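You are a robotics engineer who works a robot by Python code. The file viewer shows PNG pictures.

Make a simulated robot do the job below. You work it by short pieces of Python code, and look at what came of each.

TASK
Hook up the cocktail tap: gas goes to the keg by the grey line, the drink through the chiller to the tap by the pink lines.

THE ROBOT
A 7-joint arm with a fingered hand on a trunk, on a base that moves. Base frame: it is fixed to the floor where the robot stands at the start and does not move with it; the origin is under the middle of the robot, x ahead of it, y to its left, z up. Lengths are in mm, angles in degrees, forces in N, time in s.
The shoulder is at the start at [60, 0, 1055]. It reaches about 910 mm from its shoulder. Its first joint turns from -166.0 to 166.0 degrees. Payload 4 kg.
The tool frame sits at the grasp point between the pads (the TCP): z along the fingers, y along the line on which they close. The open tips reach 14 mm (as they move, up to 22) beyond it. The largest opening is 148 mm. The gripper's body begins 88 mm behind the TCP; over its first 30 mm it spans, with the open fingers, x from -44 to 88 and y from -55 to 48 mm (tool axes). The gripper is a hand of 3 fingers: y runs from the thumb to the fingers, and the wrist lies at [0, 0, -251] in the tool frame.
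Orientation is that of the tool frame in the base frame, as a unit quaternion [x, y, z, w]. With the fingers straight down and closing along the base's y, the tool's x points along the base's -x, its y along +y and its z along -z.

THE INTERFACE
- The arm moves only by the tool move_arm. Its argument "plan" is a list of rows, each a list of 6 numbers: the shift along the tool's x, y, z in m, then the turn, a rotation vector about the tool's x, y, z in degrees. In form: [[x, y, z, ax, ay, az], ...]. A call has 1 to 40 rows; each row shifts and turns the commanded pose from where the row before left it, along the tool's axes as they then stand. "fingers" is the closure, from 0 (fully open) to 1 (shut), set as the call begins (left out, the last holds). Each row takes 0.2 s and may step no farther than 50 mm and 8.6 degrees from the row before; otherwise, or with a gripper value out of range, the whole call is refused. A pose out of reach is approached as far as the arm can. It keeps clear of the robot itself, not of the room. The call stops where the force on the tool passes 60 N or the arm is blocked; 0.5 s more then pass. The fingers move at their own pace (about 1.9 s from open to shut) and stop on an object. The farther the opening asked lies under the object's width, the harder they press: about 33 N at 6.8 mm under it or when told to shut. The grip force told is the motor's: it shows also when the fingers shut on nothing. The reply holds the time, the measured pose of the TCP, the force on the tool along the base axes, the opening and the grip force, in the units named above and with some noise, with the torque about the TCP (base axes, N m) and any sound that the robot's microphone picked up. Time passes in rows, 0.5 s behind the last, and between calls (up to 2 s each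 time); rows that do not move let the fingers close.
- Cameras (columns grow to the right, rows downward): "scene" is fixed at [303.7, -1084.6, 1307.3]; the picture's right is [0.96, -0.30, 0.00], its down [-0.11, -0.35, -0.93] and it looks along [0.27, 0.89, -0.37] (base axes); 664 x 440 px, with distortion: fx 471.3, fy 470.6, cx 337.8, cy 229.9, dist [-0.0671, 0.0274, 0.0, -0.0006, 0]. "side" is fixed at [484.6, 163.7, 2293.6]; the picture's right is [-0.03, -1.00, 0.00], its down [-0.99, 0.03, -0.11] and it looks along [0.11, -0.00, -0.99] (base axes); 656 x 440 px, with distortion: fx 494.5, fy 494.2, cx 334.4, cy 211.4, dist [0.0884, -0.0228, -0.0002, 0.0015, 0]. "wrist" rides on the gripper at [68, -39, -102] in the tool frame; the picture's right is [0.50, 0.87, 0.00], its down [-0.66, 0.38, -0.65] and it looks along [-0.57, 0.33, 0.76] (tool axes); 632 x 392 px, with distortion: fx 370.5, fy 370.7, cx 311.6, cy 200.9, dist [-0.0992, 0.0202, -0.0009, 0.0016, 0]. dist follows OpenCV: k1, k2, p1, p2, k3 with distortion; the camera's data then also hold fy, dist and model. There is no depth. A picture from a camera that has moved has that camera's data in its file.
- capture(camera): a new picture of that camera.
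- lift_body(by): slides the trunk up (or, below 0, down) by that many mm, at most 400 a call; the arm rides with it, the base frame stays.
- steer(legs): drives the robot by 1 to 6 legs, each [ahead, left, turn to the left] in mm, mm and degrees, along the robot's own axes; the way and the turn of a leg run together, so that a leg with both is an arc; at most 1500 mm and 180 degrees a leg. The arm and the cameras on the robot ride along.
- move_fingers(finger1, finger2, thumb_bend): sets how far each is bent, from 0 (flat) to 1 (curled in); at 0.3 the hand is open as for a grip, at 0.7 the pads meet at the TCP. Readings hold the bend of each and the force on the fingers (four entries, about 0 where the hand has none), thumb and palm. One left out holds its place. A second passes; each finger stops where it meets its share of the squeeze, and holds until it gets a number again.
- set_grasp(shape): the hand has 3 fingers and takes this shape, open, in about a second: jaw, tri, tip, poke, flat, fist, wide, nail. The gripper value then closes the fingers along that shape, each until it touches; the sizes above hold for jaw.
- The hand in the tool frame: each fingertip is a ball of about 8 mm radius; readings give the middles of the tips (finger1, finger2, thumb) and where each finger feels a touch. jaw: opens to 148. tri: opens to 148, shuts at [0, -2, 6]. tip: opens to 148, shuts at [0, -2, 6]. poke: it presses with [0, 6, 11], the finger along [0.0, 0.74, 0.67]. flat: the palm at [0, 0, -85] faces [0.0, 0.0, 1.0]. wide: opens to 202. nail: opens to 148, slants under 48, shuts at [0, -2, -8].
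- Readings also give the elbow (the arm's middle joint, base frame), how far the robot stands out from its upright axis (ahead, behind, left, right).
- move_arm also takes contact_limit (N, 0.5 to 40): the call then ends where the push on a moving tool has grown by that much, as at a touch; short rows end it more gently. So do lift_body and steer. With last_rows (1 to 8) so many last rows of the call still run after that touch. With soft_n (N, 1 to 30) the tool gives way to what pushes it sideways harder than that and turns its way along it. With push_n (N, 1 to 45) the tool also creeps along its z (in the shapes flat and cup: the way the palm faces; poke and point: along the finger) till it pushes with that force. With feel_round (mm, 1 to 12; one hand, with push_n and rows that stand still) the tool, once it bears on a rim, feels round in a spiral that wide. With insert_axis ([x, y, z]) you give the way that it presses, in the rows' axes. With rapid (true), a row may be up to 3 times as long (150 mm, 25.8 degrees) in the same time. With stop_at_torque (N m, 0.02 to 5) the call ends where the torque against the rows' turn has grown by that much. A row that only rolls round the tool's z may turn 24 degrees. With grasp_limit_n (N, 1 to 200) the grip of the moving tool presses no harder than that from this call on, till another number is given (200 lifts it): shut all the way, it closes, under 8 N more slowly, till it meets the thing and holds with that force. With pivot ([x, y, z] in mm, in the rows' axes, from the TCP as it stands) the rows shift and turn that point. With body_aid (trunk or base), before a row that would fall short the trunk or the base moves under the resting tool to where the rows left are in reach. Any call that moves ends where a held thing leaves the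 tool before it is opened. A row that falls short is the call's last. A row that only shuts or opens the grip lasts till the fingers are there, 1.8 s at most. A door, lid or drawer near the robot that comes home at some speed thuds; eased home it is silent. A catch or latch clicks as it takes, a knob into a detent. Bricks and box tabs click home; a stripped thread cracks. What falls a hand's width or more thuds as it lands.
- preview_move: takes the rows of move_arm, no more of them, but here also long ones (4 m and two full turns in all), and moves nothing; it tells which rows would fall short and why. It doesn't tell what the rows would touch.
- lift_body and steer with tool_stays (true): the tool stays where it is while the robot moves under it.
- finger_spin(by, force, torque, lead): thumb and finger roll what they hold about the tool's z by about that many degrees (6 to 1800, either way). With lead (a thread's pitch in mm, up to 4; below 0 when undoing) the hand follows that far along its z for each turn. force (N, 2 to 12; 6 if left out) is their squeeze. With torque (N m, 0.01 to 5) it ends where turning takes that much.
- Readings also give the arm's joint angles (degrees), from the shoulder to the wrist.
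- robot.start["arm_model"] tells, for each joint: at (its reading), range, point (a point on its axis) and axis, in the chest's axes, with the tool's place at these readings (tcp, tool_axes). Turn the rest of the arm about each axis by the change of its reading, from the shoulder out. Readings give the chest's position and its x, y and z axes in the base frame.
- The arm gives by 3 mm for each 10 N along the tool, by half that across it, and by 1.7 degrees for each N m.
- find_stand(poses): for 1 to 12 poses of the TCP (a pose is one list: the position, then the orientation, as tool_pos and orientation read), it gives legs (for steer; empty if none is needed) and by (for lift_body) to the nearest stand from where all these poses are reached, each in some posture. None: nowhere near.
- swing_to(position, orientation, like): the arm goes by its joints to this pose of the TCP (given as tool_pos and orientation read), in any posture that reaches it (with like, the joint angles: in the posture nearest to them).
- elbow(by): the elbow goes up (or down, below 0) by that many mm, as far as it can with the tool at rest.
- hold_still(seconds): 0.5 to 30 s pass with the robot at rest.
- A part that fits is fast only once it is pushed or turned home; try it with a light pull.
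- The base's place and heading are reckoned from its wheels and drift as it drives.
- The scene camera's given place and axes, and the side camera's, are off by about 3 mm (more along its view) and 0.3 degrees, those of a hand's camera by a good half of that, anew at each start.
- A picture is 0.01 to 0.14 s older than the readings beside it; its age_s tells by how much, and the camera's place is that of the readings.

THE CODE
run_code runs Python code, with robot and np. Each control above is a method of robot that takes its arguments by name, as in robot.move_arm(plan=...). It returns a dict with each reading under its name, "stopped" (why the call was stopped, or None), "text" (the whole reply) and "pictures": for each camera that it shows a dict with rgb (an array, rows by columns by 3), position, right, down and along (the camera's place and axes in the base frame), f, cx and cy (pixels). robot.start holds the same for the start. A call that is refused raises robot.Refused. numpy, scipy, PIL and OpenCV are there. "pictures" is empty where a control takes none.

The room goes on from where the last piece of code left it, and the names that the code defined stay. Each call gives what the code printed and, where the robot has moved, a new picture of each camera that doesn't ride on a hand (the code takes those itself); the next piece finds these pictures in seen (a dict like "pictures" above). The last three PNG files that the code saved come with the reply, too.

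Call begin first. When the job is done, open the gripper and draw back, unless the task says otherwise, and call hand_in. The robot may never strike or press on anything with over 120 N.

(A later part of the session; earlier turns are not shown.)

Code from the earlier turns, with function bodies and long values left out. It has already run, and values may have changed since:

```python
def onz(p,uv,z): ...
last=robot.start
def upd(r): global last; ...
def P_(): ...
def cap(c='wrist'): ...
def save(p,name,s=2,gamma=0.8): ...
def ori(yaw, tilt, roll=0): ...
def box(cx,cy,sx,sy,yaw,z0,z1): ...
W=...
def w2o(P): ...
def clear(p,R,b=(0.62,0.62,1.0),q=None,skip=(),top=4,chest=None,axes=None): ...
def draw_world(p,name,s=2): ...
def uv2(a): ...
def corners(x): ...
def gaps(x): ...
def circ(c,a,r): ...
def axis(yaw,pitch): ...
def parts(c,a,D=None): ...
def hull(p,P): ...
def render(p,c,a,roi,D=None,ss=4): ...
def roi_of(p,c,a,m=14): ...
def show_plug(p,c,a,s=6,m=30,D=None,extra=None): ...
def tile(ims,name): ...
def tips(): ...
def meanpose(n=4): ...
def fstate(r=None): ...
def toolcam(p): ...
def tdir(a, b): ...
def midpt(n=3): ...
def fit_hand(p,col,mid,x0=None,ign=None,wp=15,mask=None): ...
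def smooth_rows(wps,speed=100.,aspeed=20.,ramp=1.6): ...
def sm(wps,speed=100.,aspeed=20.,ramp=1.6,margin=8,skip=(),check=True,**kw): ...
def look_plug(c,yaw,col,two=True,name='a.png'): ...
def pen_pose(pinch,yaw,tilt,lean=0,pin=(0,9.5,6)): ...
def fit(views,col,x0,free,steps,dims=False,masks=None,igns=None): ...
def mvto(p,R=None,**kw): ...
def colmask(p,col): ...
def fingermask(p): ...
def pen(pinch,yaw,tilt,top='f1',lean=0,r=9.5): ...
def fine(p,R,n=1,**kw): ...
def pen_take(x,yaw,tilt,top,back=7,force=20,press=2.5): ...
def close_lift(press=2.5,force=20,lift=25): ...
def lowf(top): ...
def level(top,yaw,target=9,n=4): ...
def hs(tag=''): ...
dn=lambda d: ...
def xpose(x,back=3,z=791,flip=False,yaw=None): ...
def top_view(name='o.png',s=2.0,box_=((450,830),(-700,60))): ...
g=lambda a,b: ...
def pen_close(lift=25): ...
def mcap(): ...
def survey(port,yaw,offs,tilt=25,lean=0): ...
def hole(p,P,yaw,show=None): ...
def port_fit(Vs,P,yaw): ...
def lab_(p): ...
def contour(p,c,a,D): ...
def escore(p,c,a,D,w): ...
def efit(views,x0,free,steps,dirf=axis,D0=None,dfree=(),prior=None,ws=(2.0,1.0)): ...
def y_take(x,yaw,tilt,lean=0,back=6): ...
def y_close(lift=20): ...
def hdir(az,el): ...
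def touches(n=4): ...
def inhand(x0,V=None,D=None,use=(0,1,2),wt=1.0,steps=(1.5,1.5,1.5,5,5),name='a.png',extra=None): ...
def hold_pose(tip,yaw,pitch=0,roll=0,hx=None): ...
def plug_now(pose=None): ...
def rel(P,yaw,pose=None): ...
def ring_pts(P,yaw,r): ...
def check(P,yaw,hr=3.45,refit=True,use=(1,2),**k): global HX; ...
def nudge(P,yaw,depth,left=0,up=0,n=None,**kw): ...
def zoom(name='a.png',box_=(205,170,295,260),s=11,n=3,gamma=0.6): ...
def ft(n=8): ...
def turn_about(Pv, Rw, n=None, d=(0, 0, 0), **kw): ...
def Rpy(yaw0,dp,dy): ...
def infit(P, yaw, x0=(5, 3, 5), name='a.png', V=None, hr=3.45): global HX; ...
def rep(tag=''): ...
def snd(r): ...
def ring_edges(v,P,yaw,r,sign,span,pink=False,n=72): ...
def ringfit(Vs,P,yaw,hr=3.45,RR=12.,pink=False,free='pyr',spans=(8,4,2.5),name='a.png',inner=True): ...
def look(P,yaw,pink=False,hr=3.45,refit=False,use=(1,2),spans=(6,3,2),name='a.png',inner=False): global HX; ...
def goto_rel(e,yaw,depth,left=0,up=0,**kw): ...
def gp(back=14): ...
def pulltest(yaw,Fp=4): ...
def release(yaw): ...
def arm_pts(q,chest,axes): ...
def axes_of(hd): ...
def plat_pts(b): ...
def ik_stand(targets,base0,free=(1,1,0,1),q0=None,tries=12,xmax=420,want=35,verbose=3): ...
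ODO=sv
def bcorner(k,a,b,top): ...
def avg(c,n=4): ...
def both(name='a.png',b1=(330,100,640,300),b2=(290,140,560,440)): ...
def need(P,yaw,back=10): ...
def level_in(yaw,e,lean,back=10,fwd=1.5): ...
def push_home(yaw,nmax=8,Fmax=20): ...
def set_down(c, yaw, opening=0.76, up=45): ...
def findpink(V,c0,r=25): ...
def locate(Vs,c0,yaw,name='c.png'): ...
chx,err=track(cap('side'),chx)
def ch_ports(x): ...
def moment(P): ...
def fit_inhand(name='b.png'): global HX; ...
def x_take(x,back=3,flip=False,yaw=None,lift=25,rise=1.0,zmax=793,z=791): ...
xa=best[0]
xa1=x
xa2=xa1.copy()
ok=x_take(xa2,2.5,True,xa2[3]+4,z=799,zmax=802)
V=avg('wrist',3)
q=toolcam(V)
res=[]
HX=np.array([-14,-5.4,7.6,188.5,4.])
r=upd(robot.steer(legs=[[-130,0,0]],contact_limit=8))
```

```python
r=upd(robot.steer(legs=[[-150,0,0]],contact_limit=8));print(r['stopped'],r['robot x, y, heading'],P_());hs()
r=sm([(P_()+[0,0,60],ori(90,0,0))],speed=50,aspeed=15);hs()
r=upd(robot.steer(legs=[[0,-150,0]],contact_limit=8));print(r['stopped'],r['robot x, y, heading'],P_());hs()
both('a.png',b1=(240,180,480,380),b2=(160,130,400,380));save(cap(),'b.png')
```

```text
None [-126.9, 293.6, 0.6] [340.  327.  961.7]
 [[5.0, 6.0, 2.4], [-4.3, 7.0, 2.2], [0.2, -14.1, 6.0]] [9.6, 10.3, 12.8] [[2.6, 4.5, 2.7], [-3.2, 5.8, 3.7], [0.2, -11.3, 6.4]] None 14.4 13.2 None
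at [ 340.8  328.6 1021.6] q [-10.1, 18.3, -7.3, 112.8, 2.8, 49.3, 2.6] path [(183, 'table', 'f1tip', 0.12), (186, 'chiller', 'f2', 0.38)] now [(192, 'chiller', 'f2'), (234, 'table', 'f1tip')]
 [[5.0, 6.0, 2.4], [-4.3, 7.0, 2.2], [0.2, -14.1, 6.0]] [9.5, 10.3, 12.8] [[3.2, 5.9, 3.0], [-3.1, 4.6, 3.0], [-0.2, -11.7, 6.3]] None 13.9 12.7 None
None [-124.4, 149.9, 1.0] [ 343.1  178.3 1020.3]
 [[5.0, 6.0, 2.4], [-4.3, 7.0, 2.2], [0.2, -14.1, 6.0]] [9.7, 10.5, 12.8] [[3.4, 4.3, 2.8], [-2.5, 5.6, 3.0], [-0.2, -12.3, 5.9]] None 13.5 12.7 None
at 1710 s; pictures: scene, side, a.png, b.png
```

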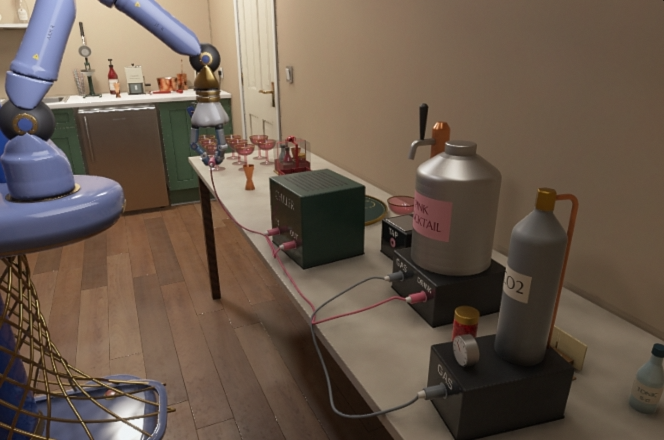

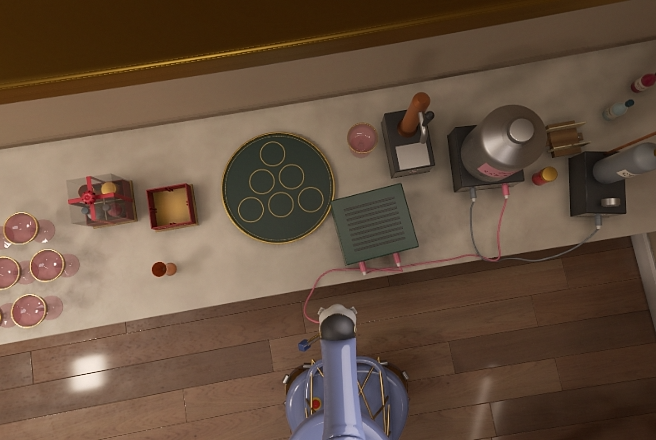

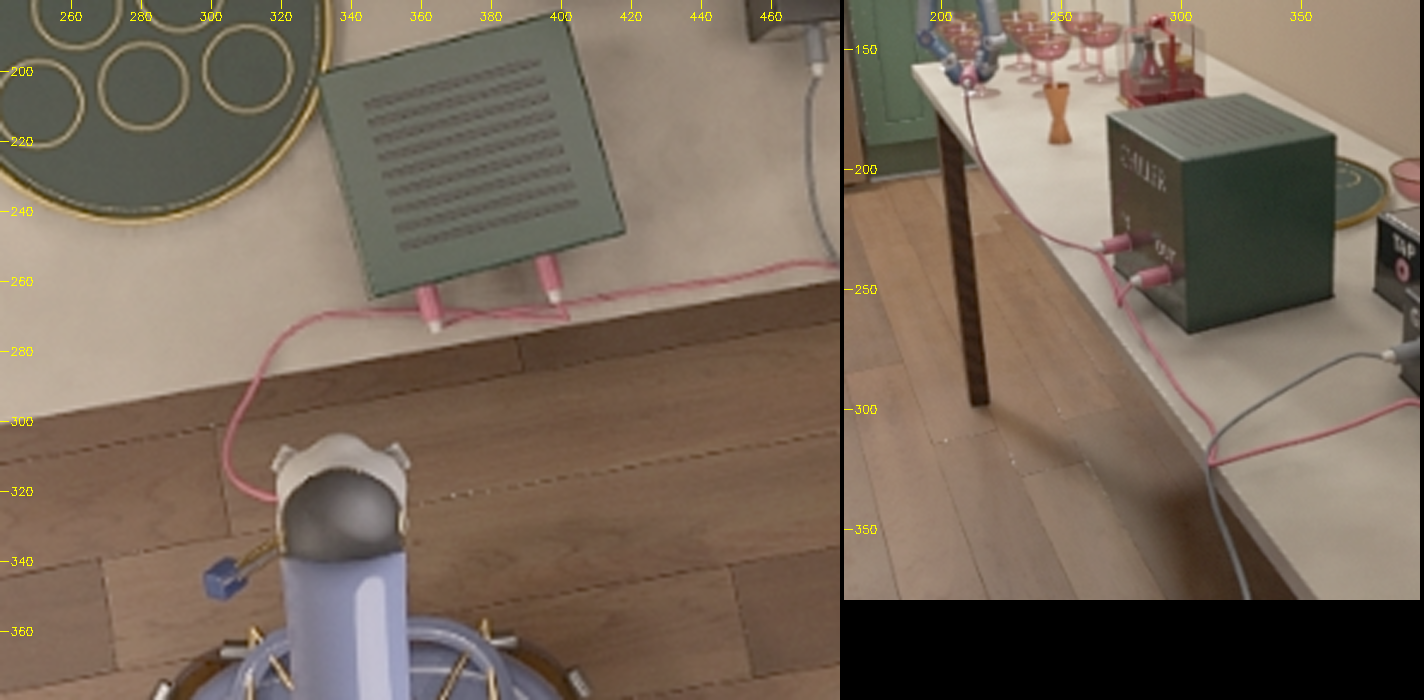

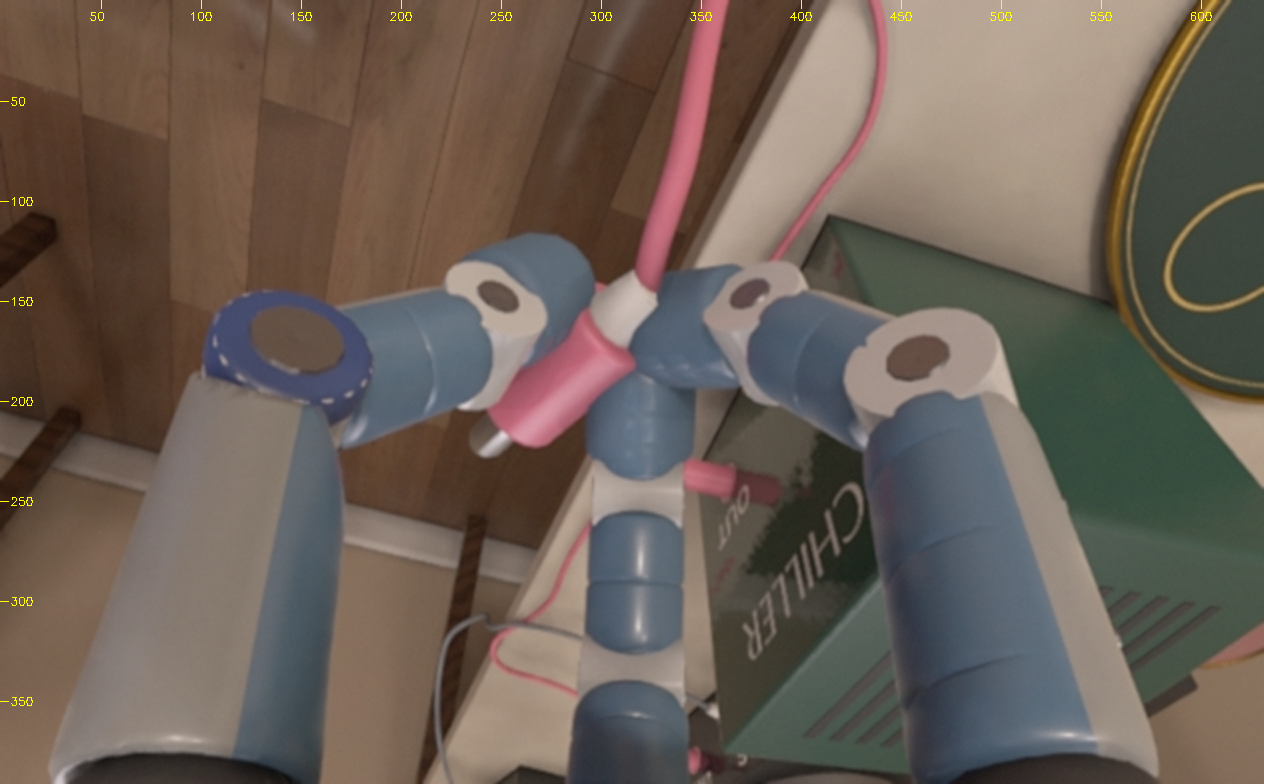

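```python
r=sm([(np.array([300,170,900.]),ori(90,0,0))],speed=50,aspeed=15);hs()
both('b.png',b1=(240,180,480,380),b2=(160,130,400,380))
r=upd(robot.steer(legs=[[0,-250,0]],contact_limit=6));print(r['stopped'],r['robot x, y, heading'],P_());hs()
both('a.png',b1=(280,180,520,380),b2=(160,170,400,420))
```

```text
at [298.1 170.1 901.2] q [-7.7, 28.2, -5.2, 126.1, 5.3, 26.1, -0.9] path [(127, 'chiller', 'f2', 0.25), (153, 'plugI', 'f2', 1.0)] now [(133, 'chiller', 'palm'), (155, 'plugI', 'f2')]
 [[5.0, 6.0, 2.4], [-4.3, 7.0, 2.2], [0.2, -14.1, 6.0]] [9.8, 10.5, 12.8] [[3.4, 5.0, 2.5], [-3.5, 4.8, 3.0], [0.2, -11.5, 5.6]] None 13.4 12.7 None
None [-117.9, -105.9, 0.7] [303.5 -82.1 901.8]
 [[5.0, 6.0, 2.4], [-4.3, 7.0, 2.2], [0.2, -14.1, 6.0]] [9.7, 10.4, 12.8] [[2.9, 4.9, 4.1], [-3.3, 4.8, 2.8], [0.3, -11.7, 6.1]] None 14.1 12.7 None
at 1720 s; pictures: scene, side, b.png, a.png
```

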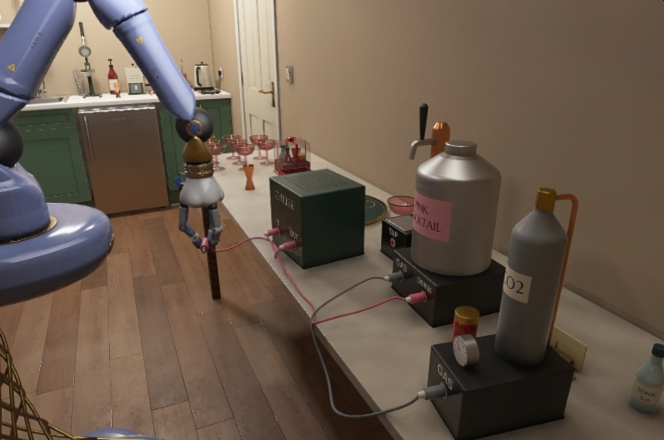

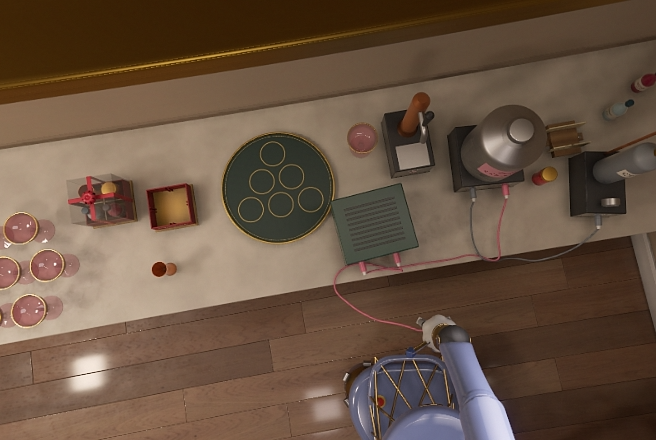

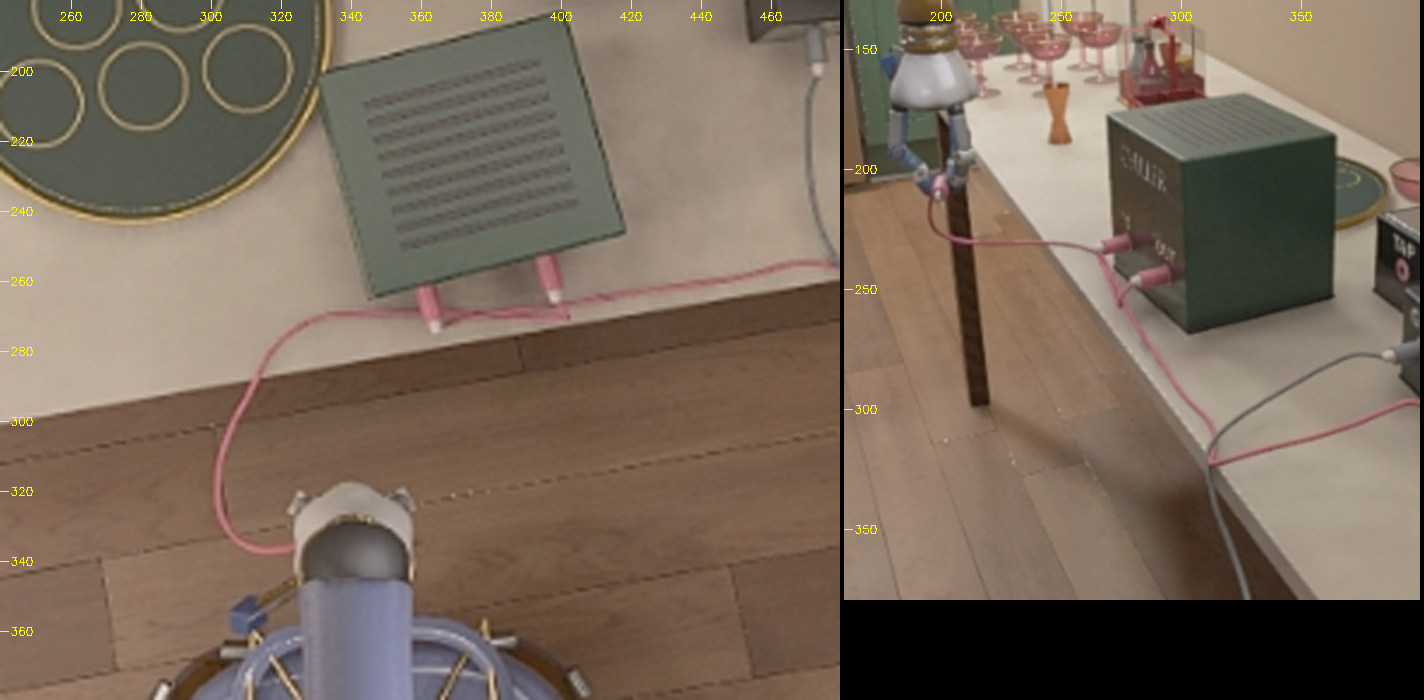

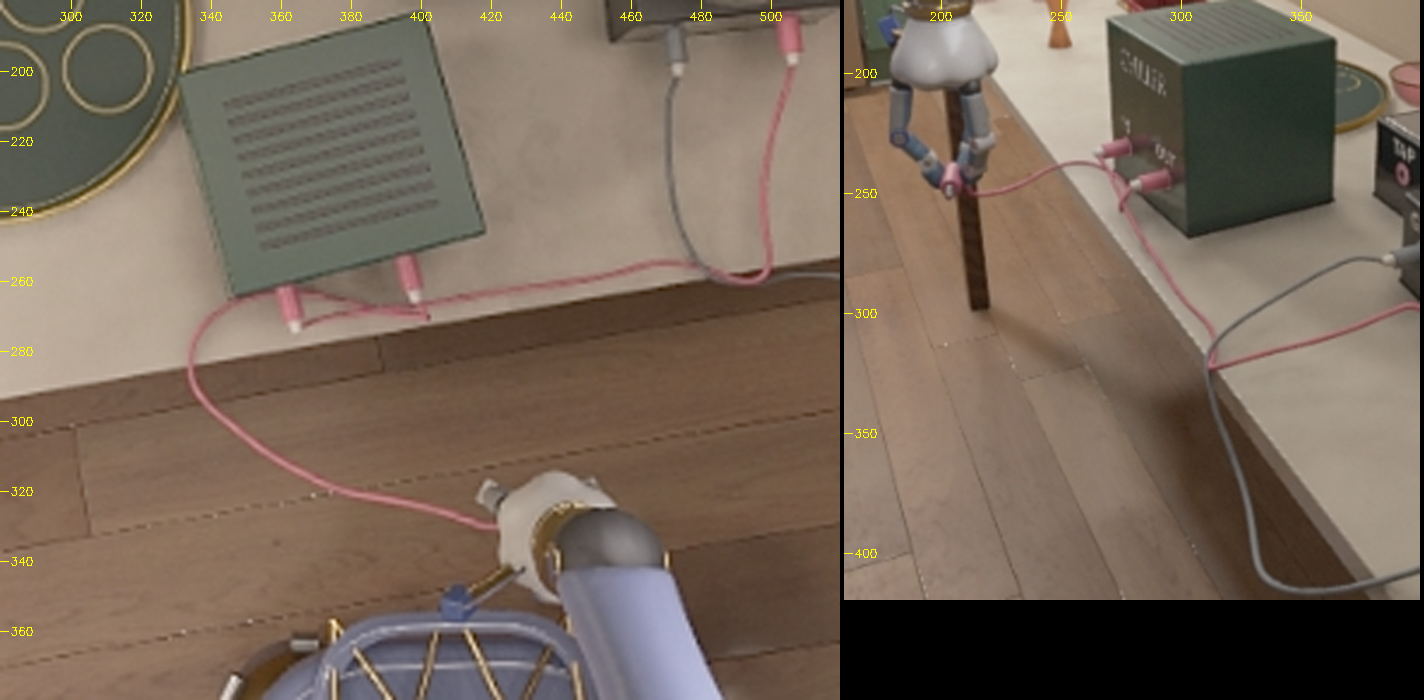

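```python
r=sm([(np.array([270,-100,850.]),ori(80,0,0))],speed=50,aspeed=15);hs()
r=upd(robot.steer(legs=[[0,-120,0]],contact_limit=4));print(r['stopped'],r['robot x, y, heading'],P_(),r['force']);hs()
both('b.png',b1=(280,180,520,380),b2=(160,170,400,420))
r=upd(robot.steer(legs=[[0,-80,0]],contact_limit=4));print(r['stopped'],r['robot x, y, heading'],P_(),r['force']);hs()
both('a.png',b1=(300,180,540,380),b2=(160,170,400,420))
```

```text
at [ 270.2 -100.1  847.9] q [-4.4, 34.3, -4.4, 132.4, 9.9, 13.9, 1.6] path [(178, 'table', 'f1tip', 0.12), (179, 'chiller', 'palm', 0.12)] now [(178, 'table', 'f1'), (208, 'chiller', 'palm')]
 [[5.0, 6.0, 2.4], [-4.3, 7.0, 2.2], [0.2, -14.1, 6.0]] [9.7, 10.5, 12.7] [[2.5, 4.9, 3.3], [-3.3, 4.5, 2.8], [-0.3, -11.9, 6.0]] None 14.5 12.7 None
None [-123.1, -231.0, 0.7] [ 271.  -222.7  850.4] [-0.3, 0.3, 0.7]
 [[5.0, 6.0, 2.4], [-4.3, 7.0, 2.2], [0.2, -14.1, 6.0]] [9.6, 10.3, 12.8] [[2.7, 5.2, 3.2], [-2.6, 4.9, 3.5], [0.1, -11.9, 5.9]] None 14.0 12.7 None
None [-117.1, -313.6, 1.1] [ 272.5 -301.2  848.5] [-0.5, 0.4, -0.5]
 [[5.0, 6.0, 2.4], [-4.3, 7.0, 2.2], [0.2, -14.1, 6.0]] [9.7, 10.5, 12.9] [[3.1, 5.1, 3.7], [-2.7, 5.3, 2.3], [-0.3, -12.0, 5.6]] None 14.1 12.7 None
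at 1730 s; pictures: scene, side, b.png, a.png
```

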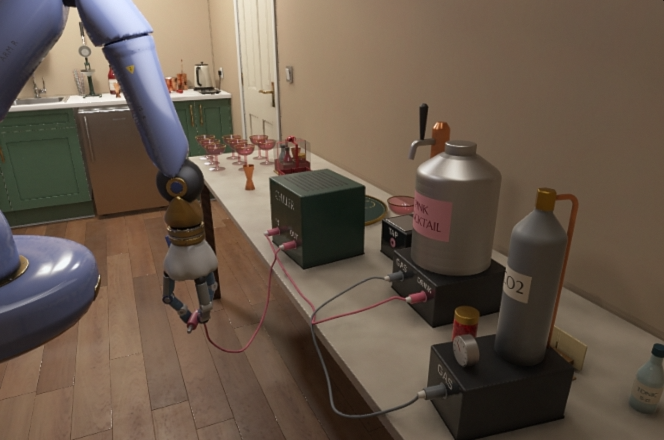

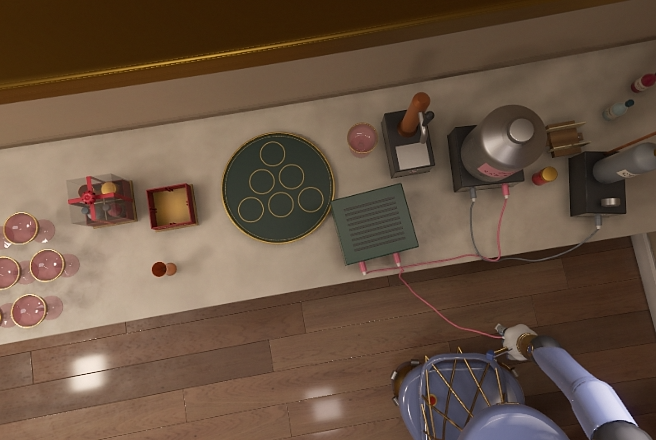

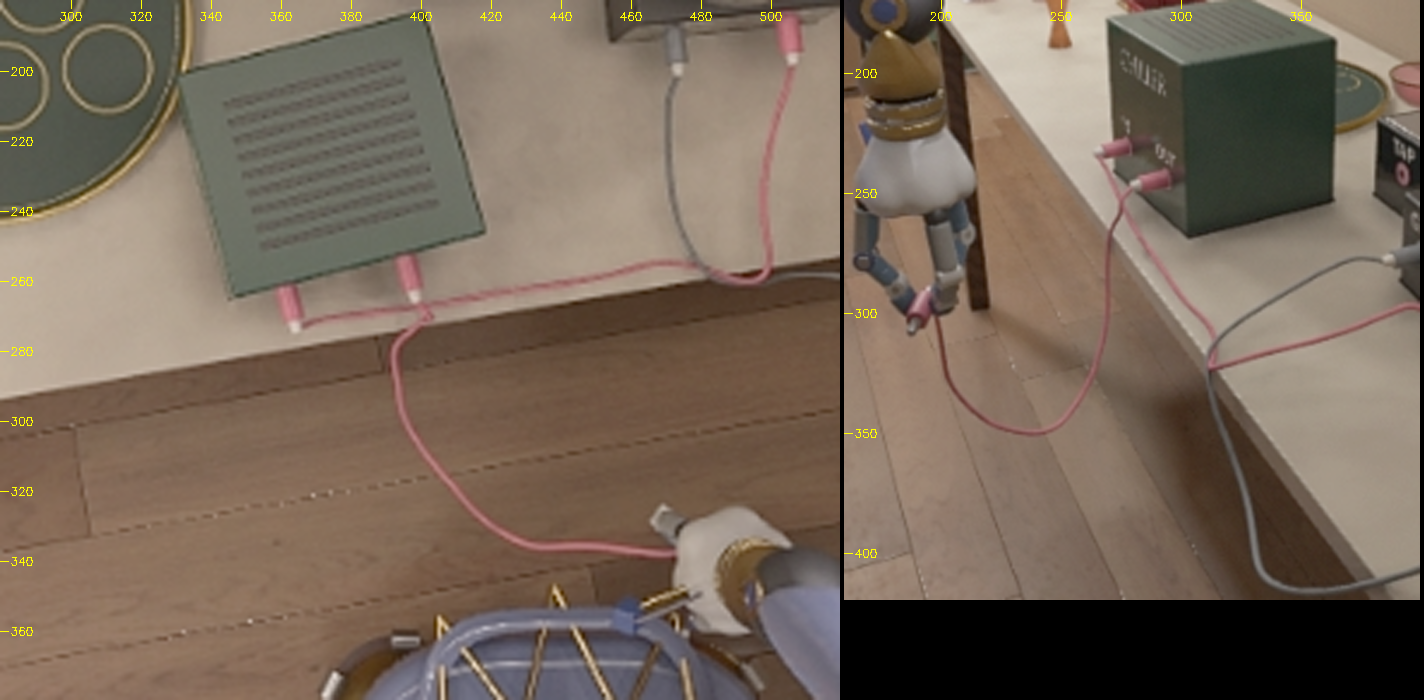

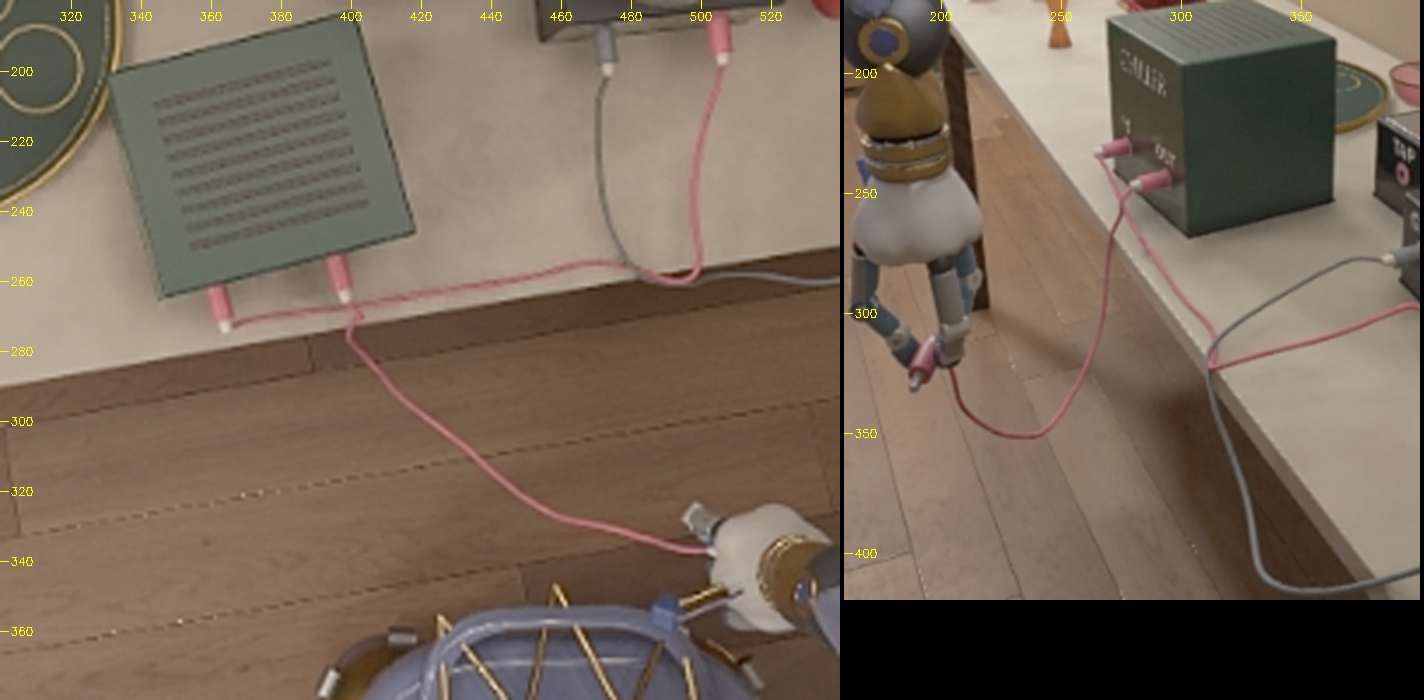

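```python
W['plugO']=box(*(ch_ports(chx)[1]-uv2(chx[2])*19.5)[:2],39,18,chx[2],821,839)
PT=np.array([766,-73.5,830.]);YT=8.2
ODs=ODO[0].copy()
for roll in (0,8,-8):
  for lean in (10,22):
    a0=hdir(*HX[3:5]);g_=HX[:3]-a0*12;hx=np.r_[g_+hdir(HX[3],lean)*12,HX[3],lean]
    print(roll,lean,[clear(*hold_pose(w2o(PT)+uv2(YT)*dep,YT,0,roll,hx),last['bend'],top=3) for dep in (-40,15.3)])
ODO[0]=np.zeros(3)
lean=22;hx=np.r_[g_+hdir(HX[3],lean)*12,HX[3],lean]
T=[hold_pose(PT+uv2(YT)*dep,YT,0,0,hx) for dep in (-40,15.3)]
o=ik_stand(T,[100,-230,0,1140],free=(1,1,0,0),tries=6,q0=[0,30,0,100,0,30,-100])
ODO[0]=ODs
```

```text
0 10 [[(5, 'chiller', 'palm'), (42, 'table', 'thtip'), (52, 'tap', 'f2')], [(-1, 'tap', 'f2'), (9, 'chiller', 'palm'), (42, 'table', 'thtip')]]
0 22 [[(3, 'chiller', 'palm'), (40, 'table', 'f1tip'), (64, 'tap', 'f2')], [(7, 'chiller', 'palm'), (10, 'tap', 'f2'), (40, 'table', 'f1tip')]]
8 10 [[(19, 'chiller', 'palm'), (40, 'table', 'thtip'), (53, 'tap', 'f2')], [(1, 'tap', 'f2'), (24, 'chiller', 'palm'), (40, 'table', 'thtip')]]
8 22 [[(17, 'chiller', 'palm'), (40, 'table', 'thtip'), (64, 'tap', 'f2')], [(10, 'tap', 'f2'), (21, 'chiller', 'palm'), (40, 'table', 'thtip')]]
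-8 10 [[(-9, 'chiller', 'palm'), (41, 'table', 'f1tip'), (52, 'tap', 'f2')], [(-5, 'chiller', 'palm'), (-3, 'tap', 'f2'), (41, 'table', 'f1tip')]]
-8 22 [[(-10, 'chiller', 'palm'), (40, 'table', 'f1tip'), (63, 'tap', 'f2')], [(-6, 'chiller', 'palm'), (8, 'tap', 'f2'), (40, 'table', 'f1tip')]]
(0.0, array([ 104., -227.,    0., 1140.]), array([[-22.,  47.,  -6., 108.,   7.,   4., -95.],
       [-21.,  52.,  -6.,  94.,   6.,  12., -95.]]), 0.0, (64, 'chiller'), (192, 'table'), array([ 416., -129., 1343.]))
(0.1, array([ 139.,  -78.,    0., 1140.]), array([[  12.,   43.,   11.,  120.,   34.,   -4., -146.],
       [   2.,   47.,    1.,  108.,   35.,    5., -143.]]), 0.0, (64, 'chiller'), (138, 'plugO'), array([ 450., -126., 1362.]))
(8.4, array([ 261., -168.,    0., 1140.]), array([[-153.,  -48., -136.,  142.,   51.,  -37., -158.],
       [-157.,  -48., -139.,  132.,   58.,  -31., -166.]]), 0.5, (64, 'chiller'), (65, 'chiller'), array([ 573., -267., 1344.]))
at 1730 s; pictures: none, as the robot has not moved
```

```python
ODO[0]=np.zeros(3)
T=[hold_pose(PT+uv2(YT)*dep,YT,0,10,hx) for dep in (-40,15.3)]
o=ik_stand(T,[60,-230,0,1040],free=(0,0,0,0),tries=4,q0=[0,30,0,100,0,30,-100])
ODO[0]=ODs
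r=sm([(np.array([320,-250,1050.]),ori(120,0,0)),(np.array([380,-190,1220.]),ori(180,0,0))],speed=70,aspeed=15);hs()
both('a.png',b1=(300,150,540,350),b2=(160,40,400,340))
```

```text
(0.0, array([  60., -230.,    0., 1040.]), array([[  0.,  39.,  15., 100.,  -3.,  19., -93.],
       [ -1.,  47.,  14.,  85.,  -3.,  27., -93.]]), 0.0, (86, 'chiller'), (195, 'table'), array([ 361., -221., 1278.]))
(22944.2, array([  60., -230.,    0., 1040.]), array([[ 133.,  -51.,  128.,  100.,   78.,   45., -149.],
       [ 304.,   90.,   90.,  276.,  -65.,   67., -136.]]), 0.0, (86, 'chiller'), (195, 'table'), array([ 329.,  -45., 1232.]))
at [ 379.  -190.8 1220.9] q [-6.1, 15.9, 10.7, 79.2, -3.0, 85.3, -72.5] path [(208, 'table', 'f1', 0.12), (275, 'chiller', 'f1', 0.75)] now [(314, 'chiller', 'f2tip'), (349, 'keg', 'f2')]
 [[5.0, 6.0, 2.4], [-4.3, 7.0, 2.2], [0.2, -14.1, 6.0]] [9.8, 9.9, 12.8] [[2.5, 4.9, 4.1], [-2.5, 6.2, 4.4], [0.4, -11.4, 5.9]] None 14.0 12.8 None
at 1739 s; pictures: scene, side, a.png
```

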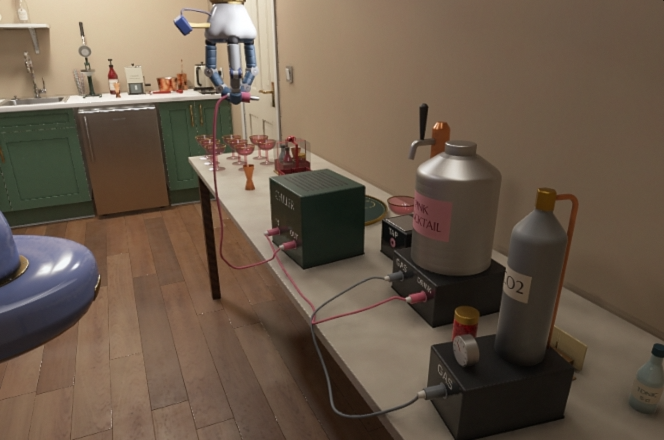

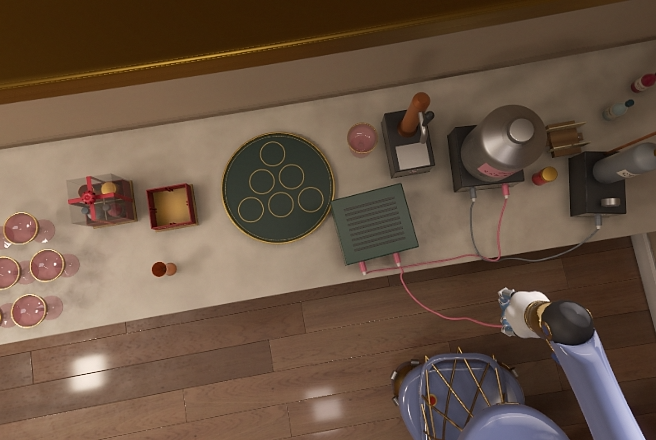

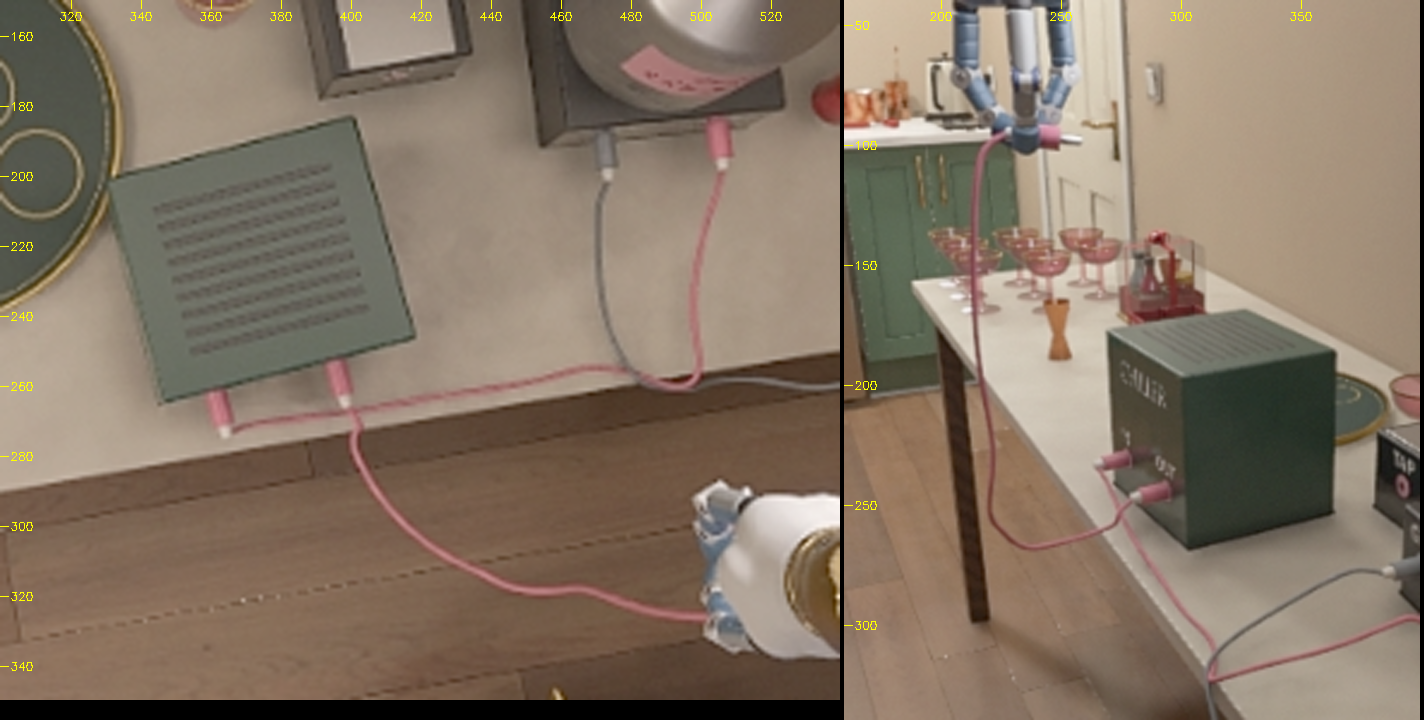

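```python
r=upd(robot.steer(legs=[[60,105,0]],tool_stays=True));print(r['stopped'],r['robot x, y, heading'],P_())
r=upd(robot.steer(legs=[[100,0,0]],contact_limit=5));print(r['stopped'],r['robot x, y, heading'],P_())
r=sm([(np.array([600,-190,1230.]),ori(180,0,0))],speed=50,aspeed=15);hs()
both('a.png',b1=(300,150,540,350),b2=(220,40,460,340));save(cap(),'b.png')
```

```text
None [-57.2, -200.9, 1.2] [ 379.6 -189.4 1219.3]
None [38.9, -202.7, 0.5] [ 478.  -188.8 1220.9]
at [ 600.3 -189.6 1229.5] q [2.8, 25.3, 5.3, 63.5, -2.3, 91.4, -87.3] path [(183, 'keg2', 'thtip', 1.0), (184, 'kegcap', 'thtip', 1.0)] now [(182, 'keg2', 'thtip'), (184, 'kegcap', 'thtip')]
 [[5.0, 6.0, 2.4], [-4.3, 7.0, 2.2], [0.2, -14.1, 6.0]] [9.9, 9.9, 12.8] [[1.8, 5.5, 3.8], [-2.8, 6.0, 4.6], [0.4, -12.4, 5.9]] None 14.2 12.8 None
at 1750 s; pictures: scene, side, a.png, b.png
```

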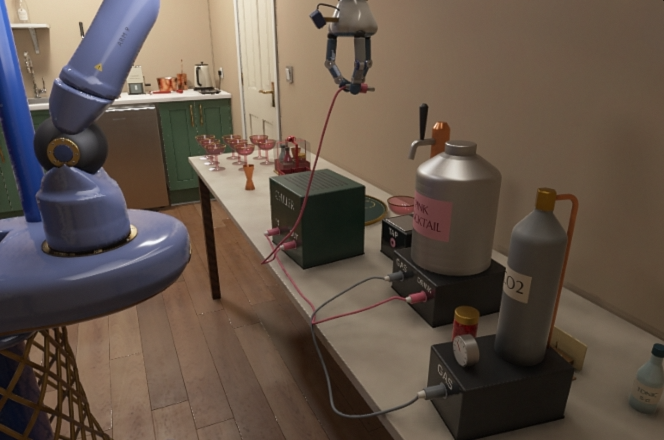

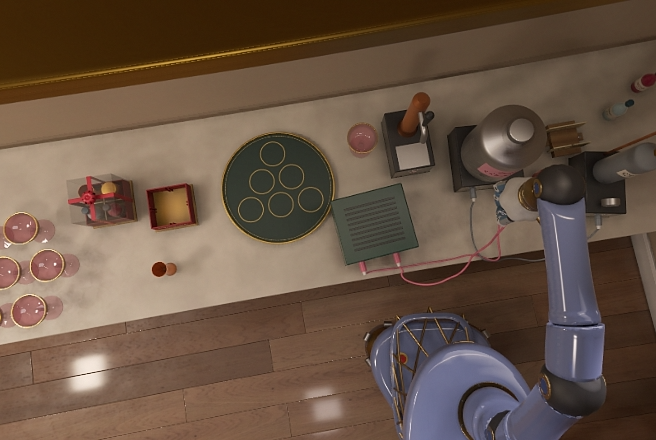

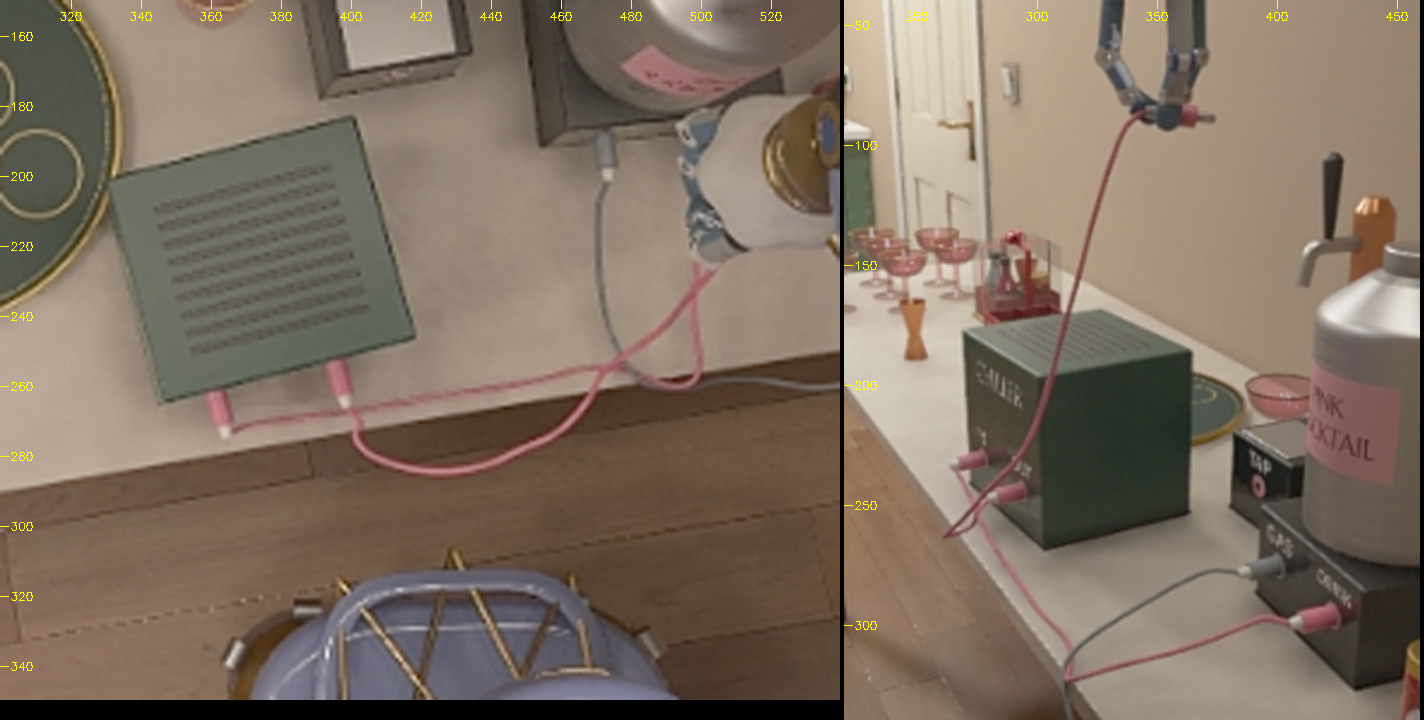

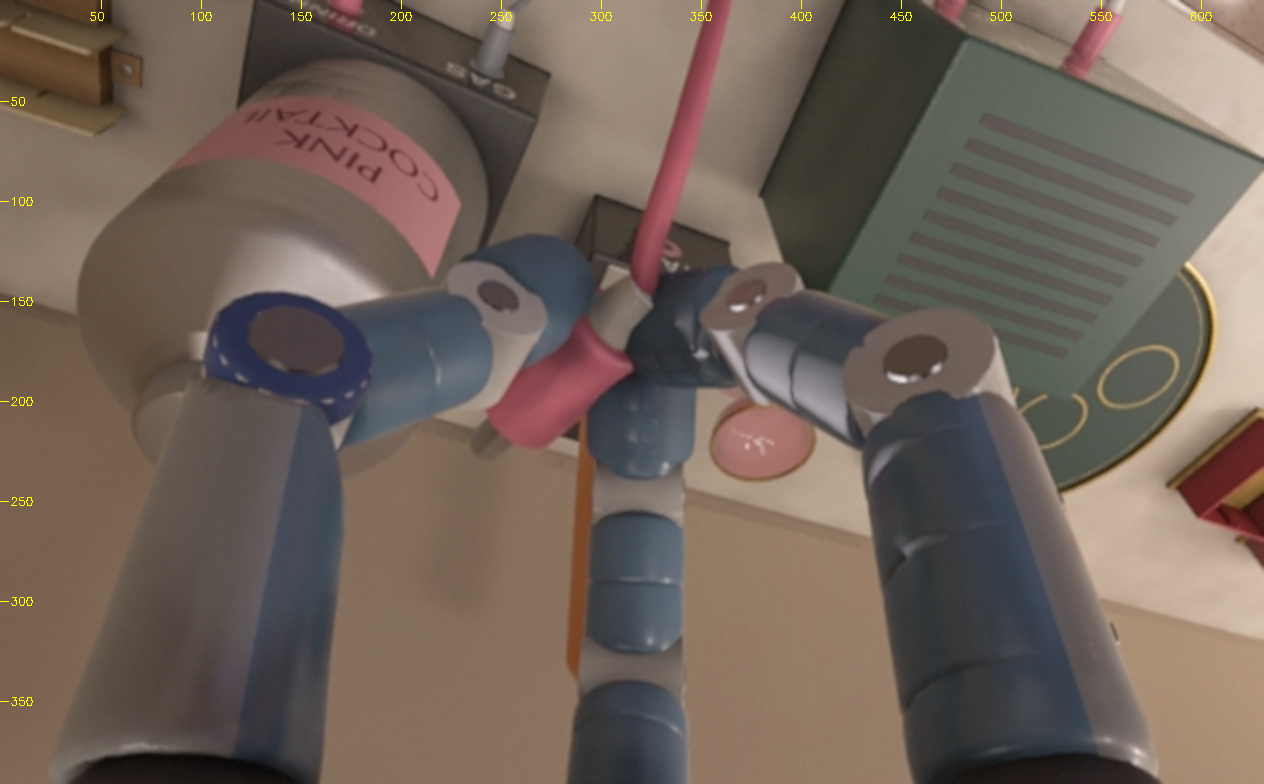

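```python
r=sm([(np.array([650,-150,1220.]),ori(180,0,0))],speed=50,aspeed=15)
r=upd(robot.lift_body(by=-100));print(r['stopped'],P_(),r['chest position'])
r=sm([(np.array([640,-130,1000.]),ori(180,-8,0))],speed=50,aspeed=15);hs()
V=mcap();draw_world(V,'b.png')
both('a.png',b1=(300,150,540,350),b2=(220,100,460,340));
```

```text
at [ 650.2 -150.2 1218.6] q [-2.0, 38.1, 5.8, 44.1, -3.7, 98.0, -83.2] path [(135, 'spout', 'f2', 1.0), (157, 'kegcap', 'thtip', 1.0)] now [(134, 'spout', 'f2'), (156, 'kegcap', 'thtip')]
None [ 650.1 -149.3 1120.6] [42.0, -201.1, 1046.7]
at [ 639.7 -129.6  999.2] q [-2.3, 28.4, 6.7, 82.2, -4.7, 61.4, -79.3] path [(77, 'keg', 'th', 0.62), (88, 'keg2', 'th', 0.5)] now [(85, 'keg', 'th'), (96, 'keg2', 'palm')]
 [[5.0, 6.0, 2.4], [-3.5, 6.0, 1.4], [0.2, -14.1, 6.0]] [11.1, 10.4, 14.5] [[2.9, 5.0, 2.9], [-3.0, 5.1, 5.4], [0.3, -11.9, 6.2]] None 13.9 12.3 None
at 1760 s; pictures: scene, side, b.png, a.png
```

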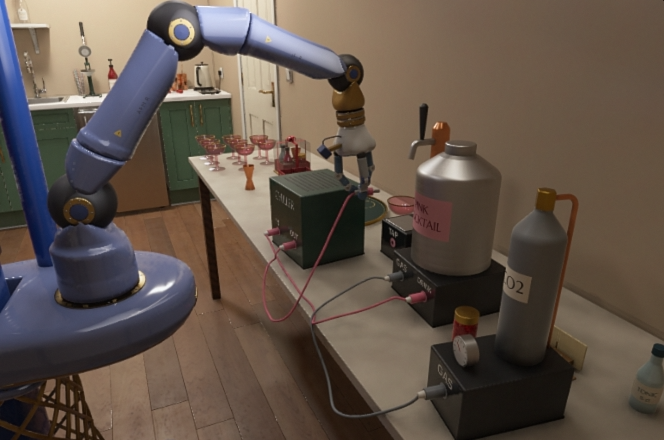

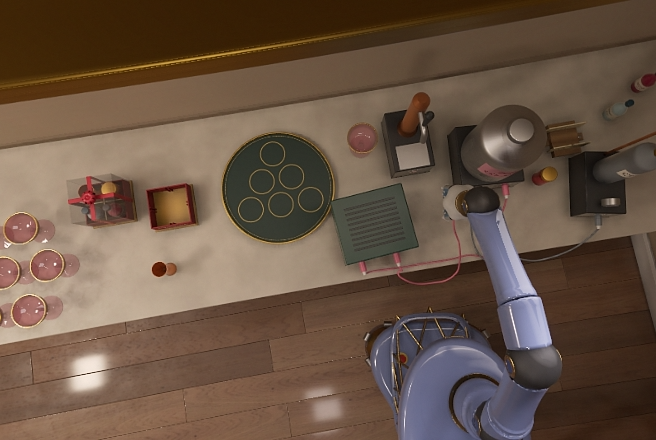

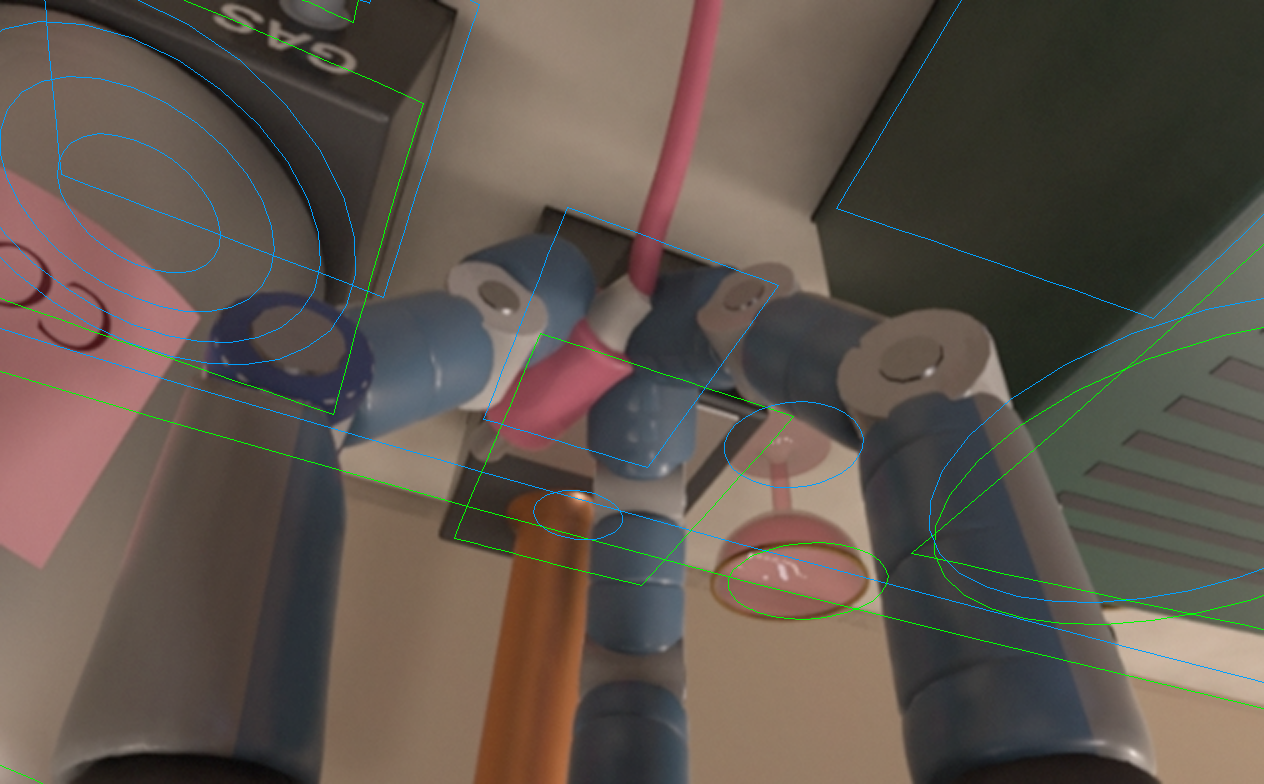

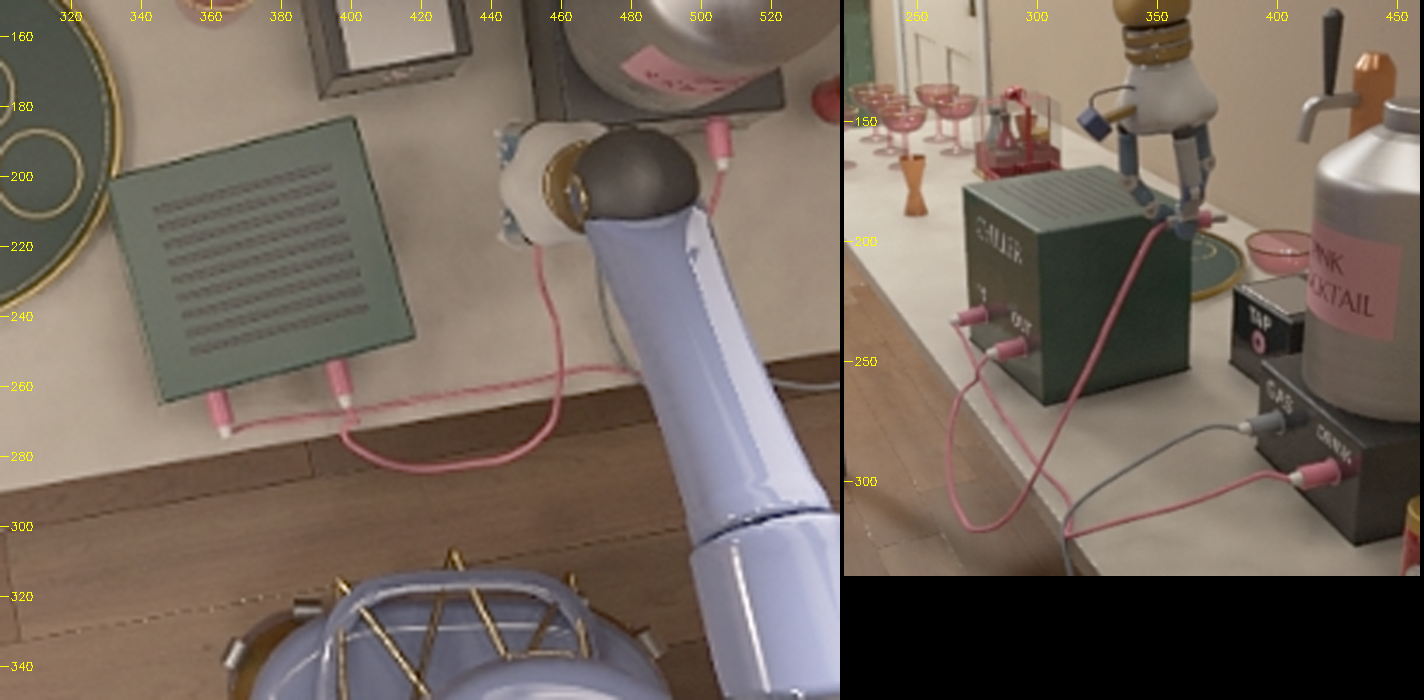

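```python
obs=[((457/2-.5,10/2-.5),bcorner('kegbase',-1,1,False)),((545/2-.5,207/2-.5),bcorner('tap',-1,-1,False)),((813/2-.5,219/2-.5),bcorner('chiller',1,-1,False))]
ds=[]
for uv,X in obs:
    X=X.copy();X[2]=781;o=onz(V,uv,781);ds.append(X-o);print(X,o,X-o)
ODO[0]=np.r_[np.mean(ds,0)[:2],0];print(ODO)
HX=inhand(HX,V,use=(1,2),steps=(1,1,1,3,3),name='a.png');hs()
```

```text
[ 708.14 -205.64  781.  ] [ 699.99 -190.9   781.  ] [  8.15 -14.74   0.  ]
[ 774.24 -131.45  781.  ] [ 767.22 -118.35  781.  ] [  7.03 -13.1    0.  ]
[706.96 -20.25 781.  ] [702.58  -3.64 781.  ] [  4.38 -16.61   0.  ]
[array([  6.52, -14.82,   0.  ]), 0.0]
in hand [-16.83  -5.03   8.68 186.54   5.05] score 123.6 tip [-46.82  -8.47  11.35] touch s,r [(-21.4, 8.7), (-15.4, 8.7), (-16.0, 9.0)]
 [[5.0, 6.0, 2.4], [-3.5, 6.0, 1.4], [0.2, -14.1, 6.0]] [11.1, 10.4, 14.4] [[2.6, 5.2, 2.5], [-3.4, 4.7, 4.7], [-0.2, -11.7, 6.2]] [-0.26, -0.35, 0.31] 14.0 12.3 None
at 1761 s; pictures: scene, side, a.png
```

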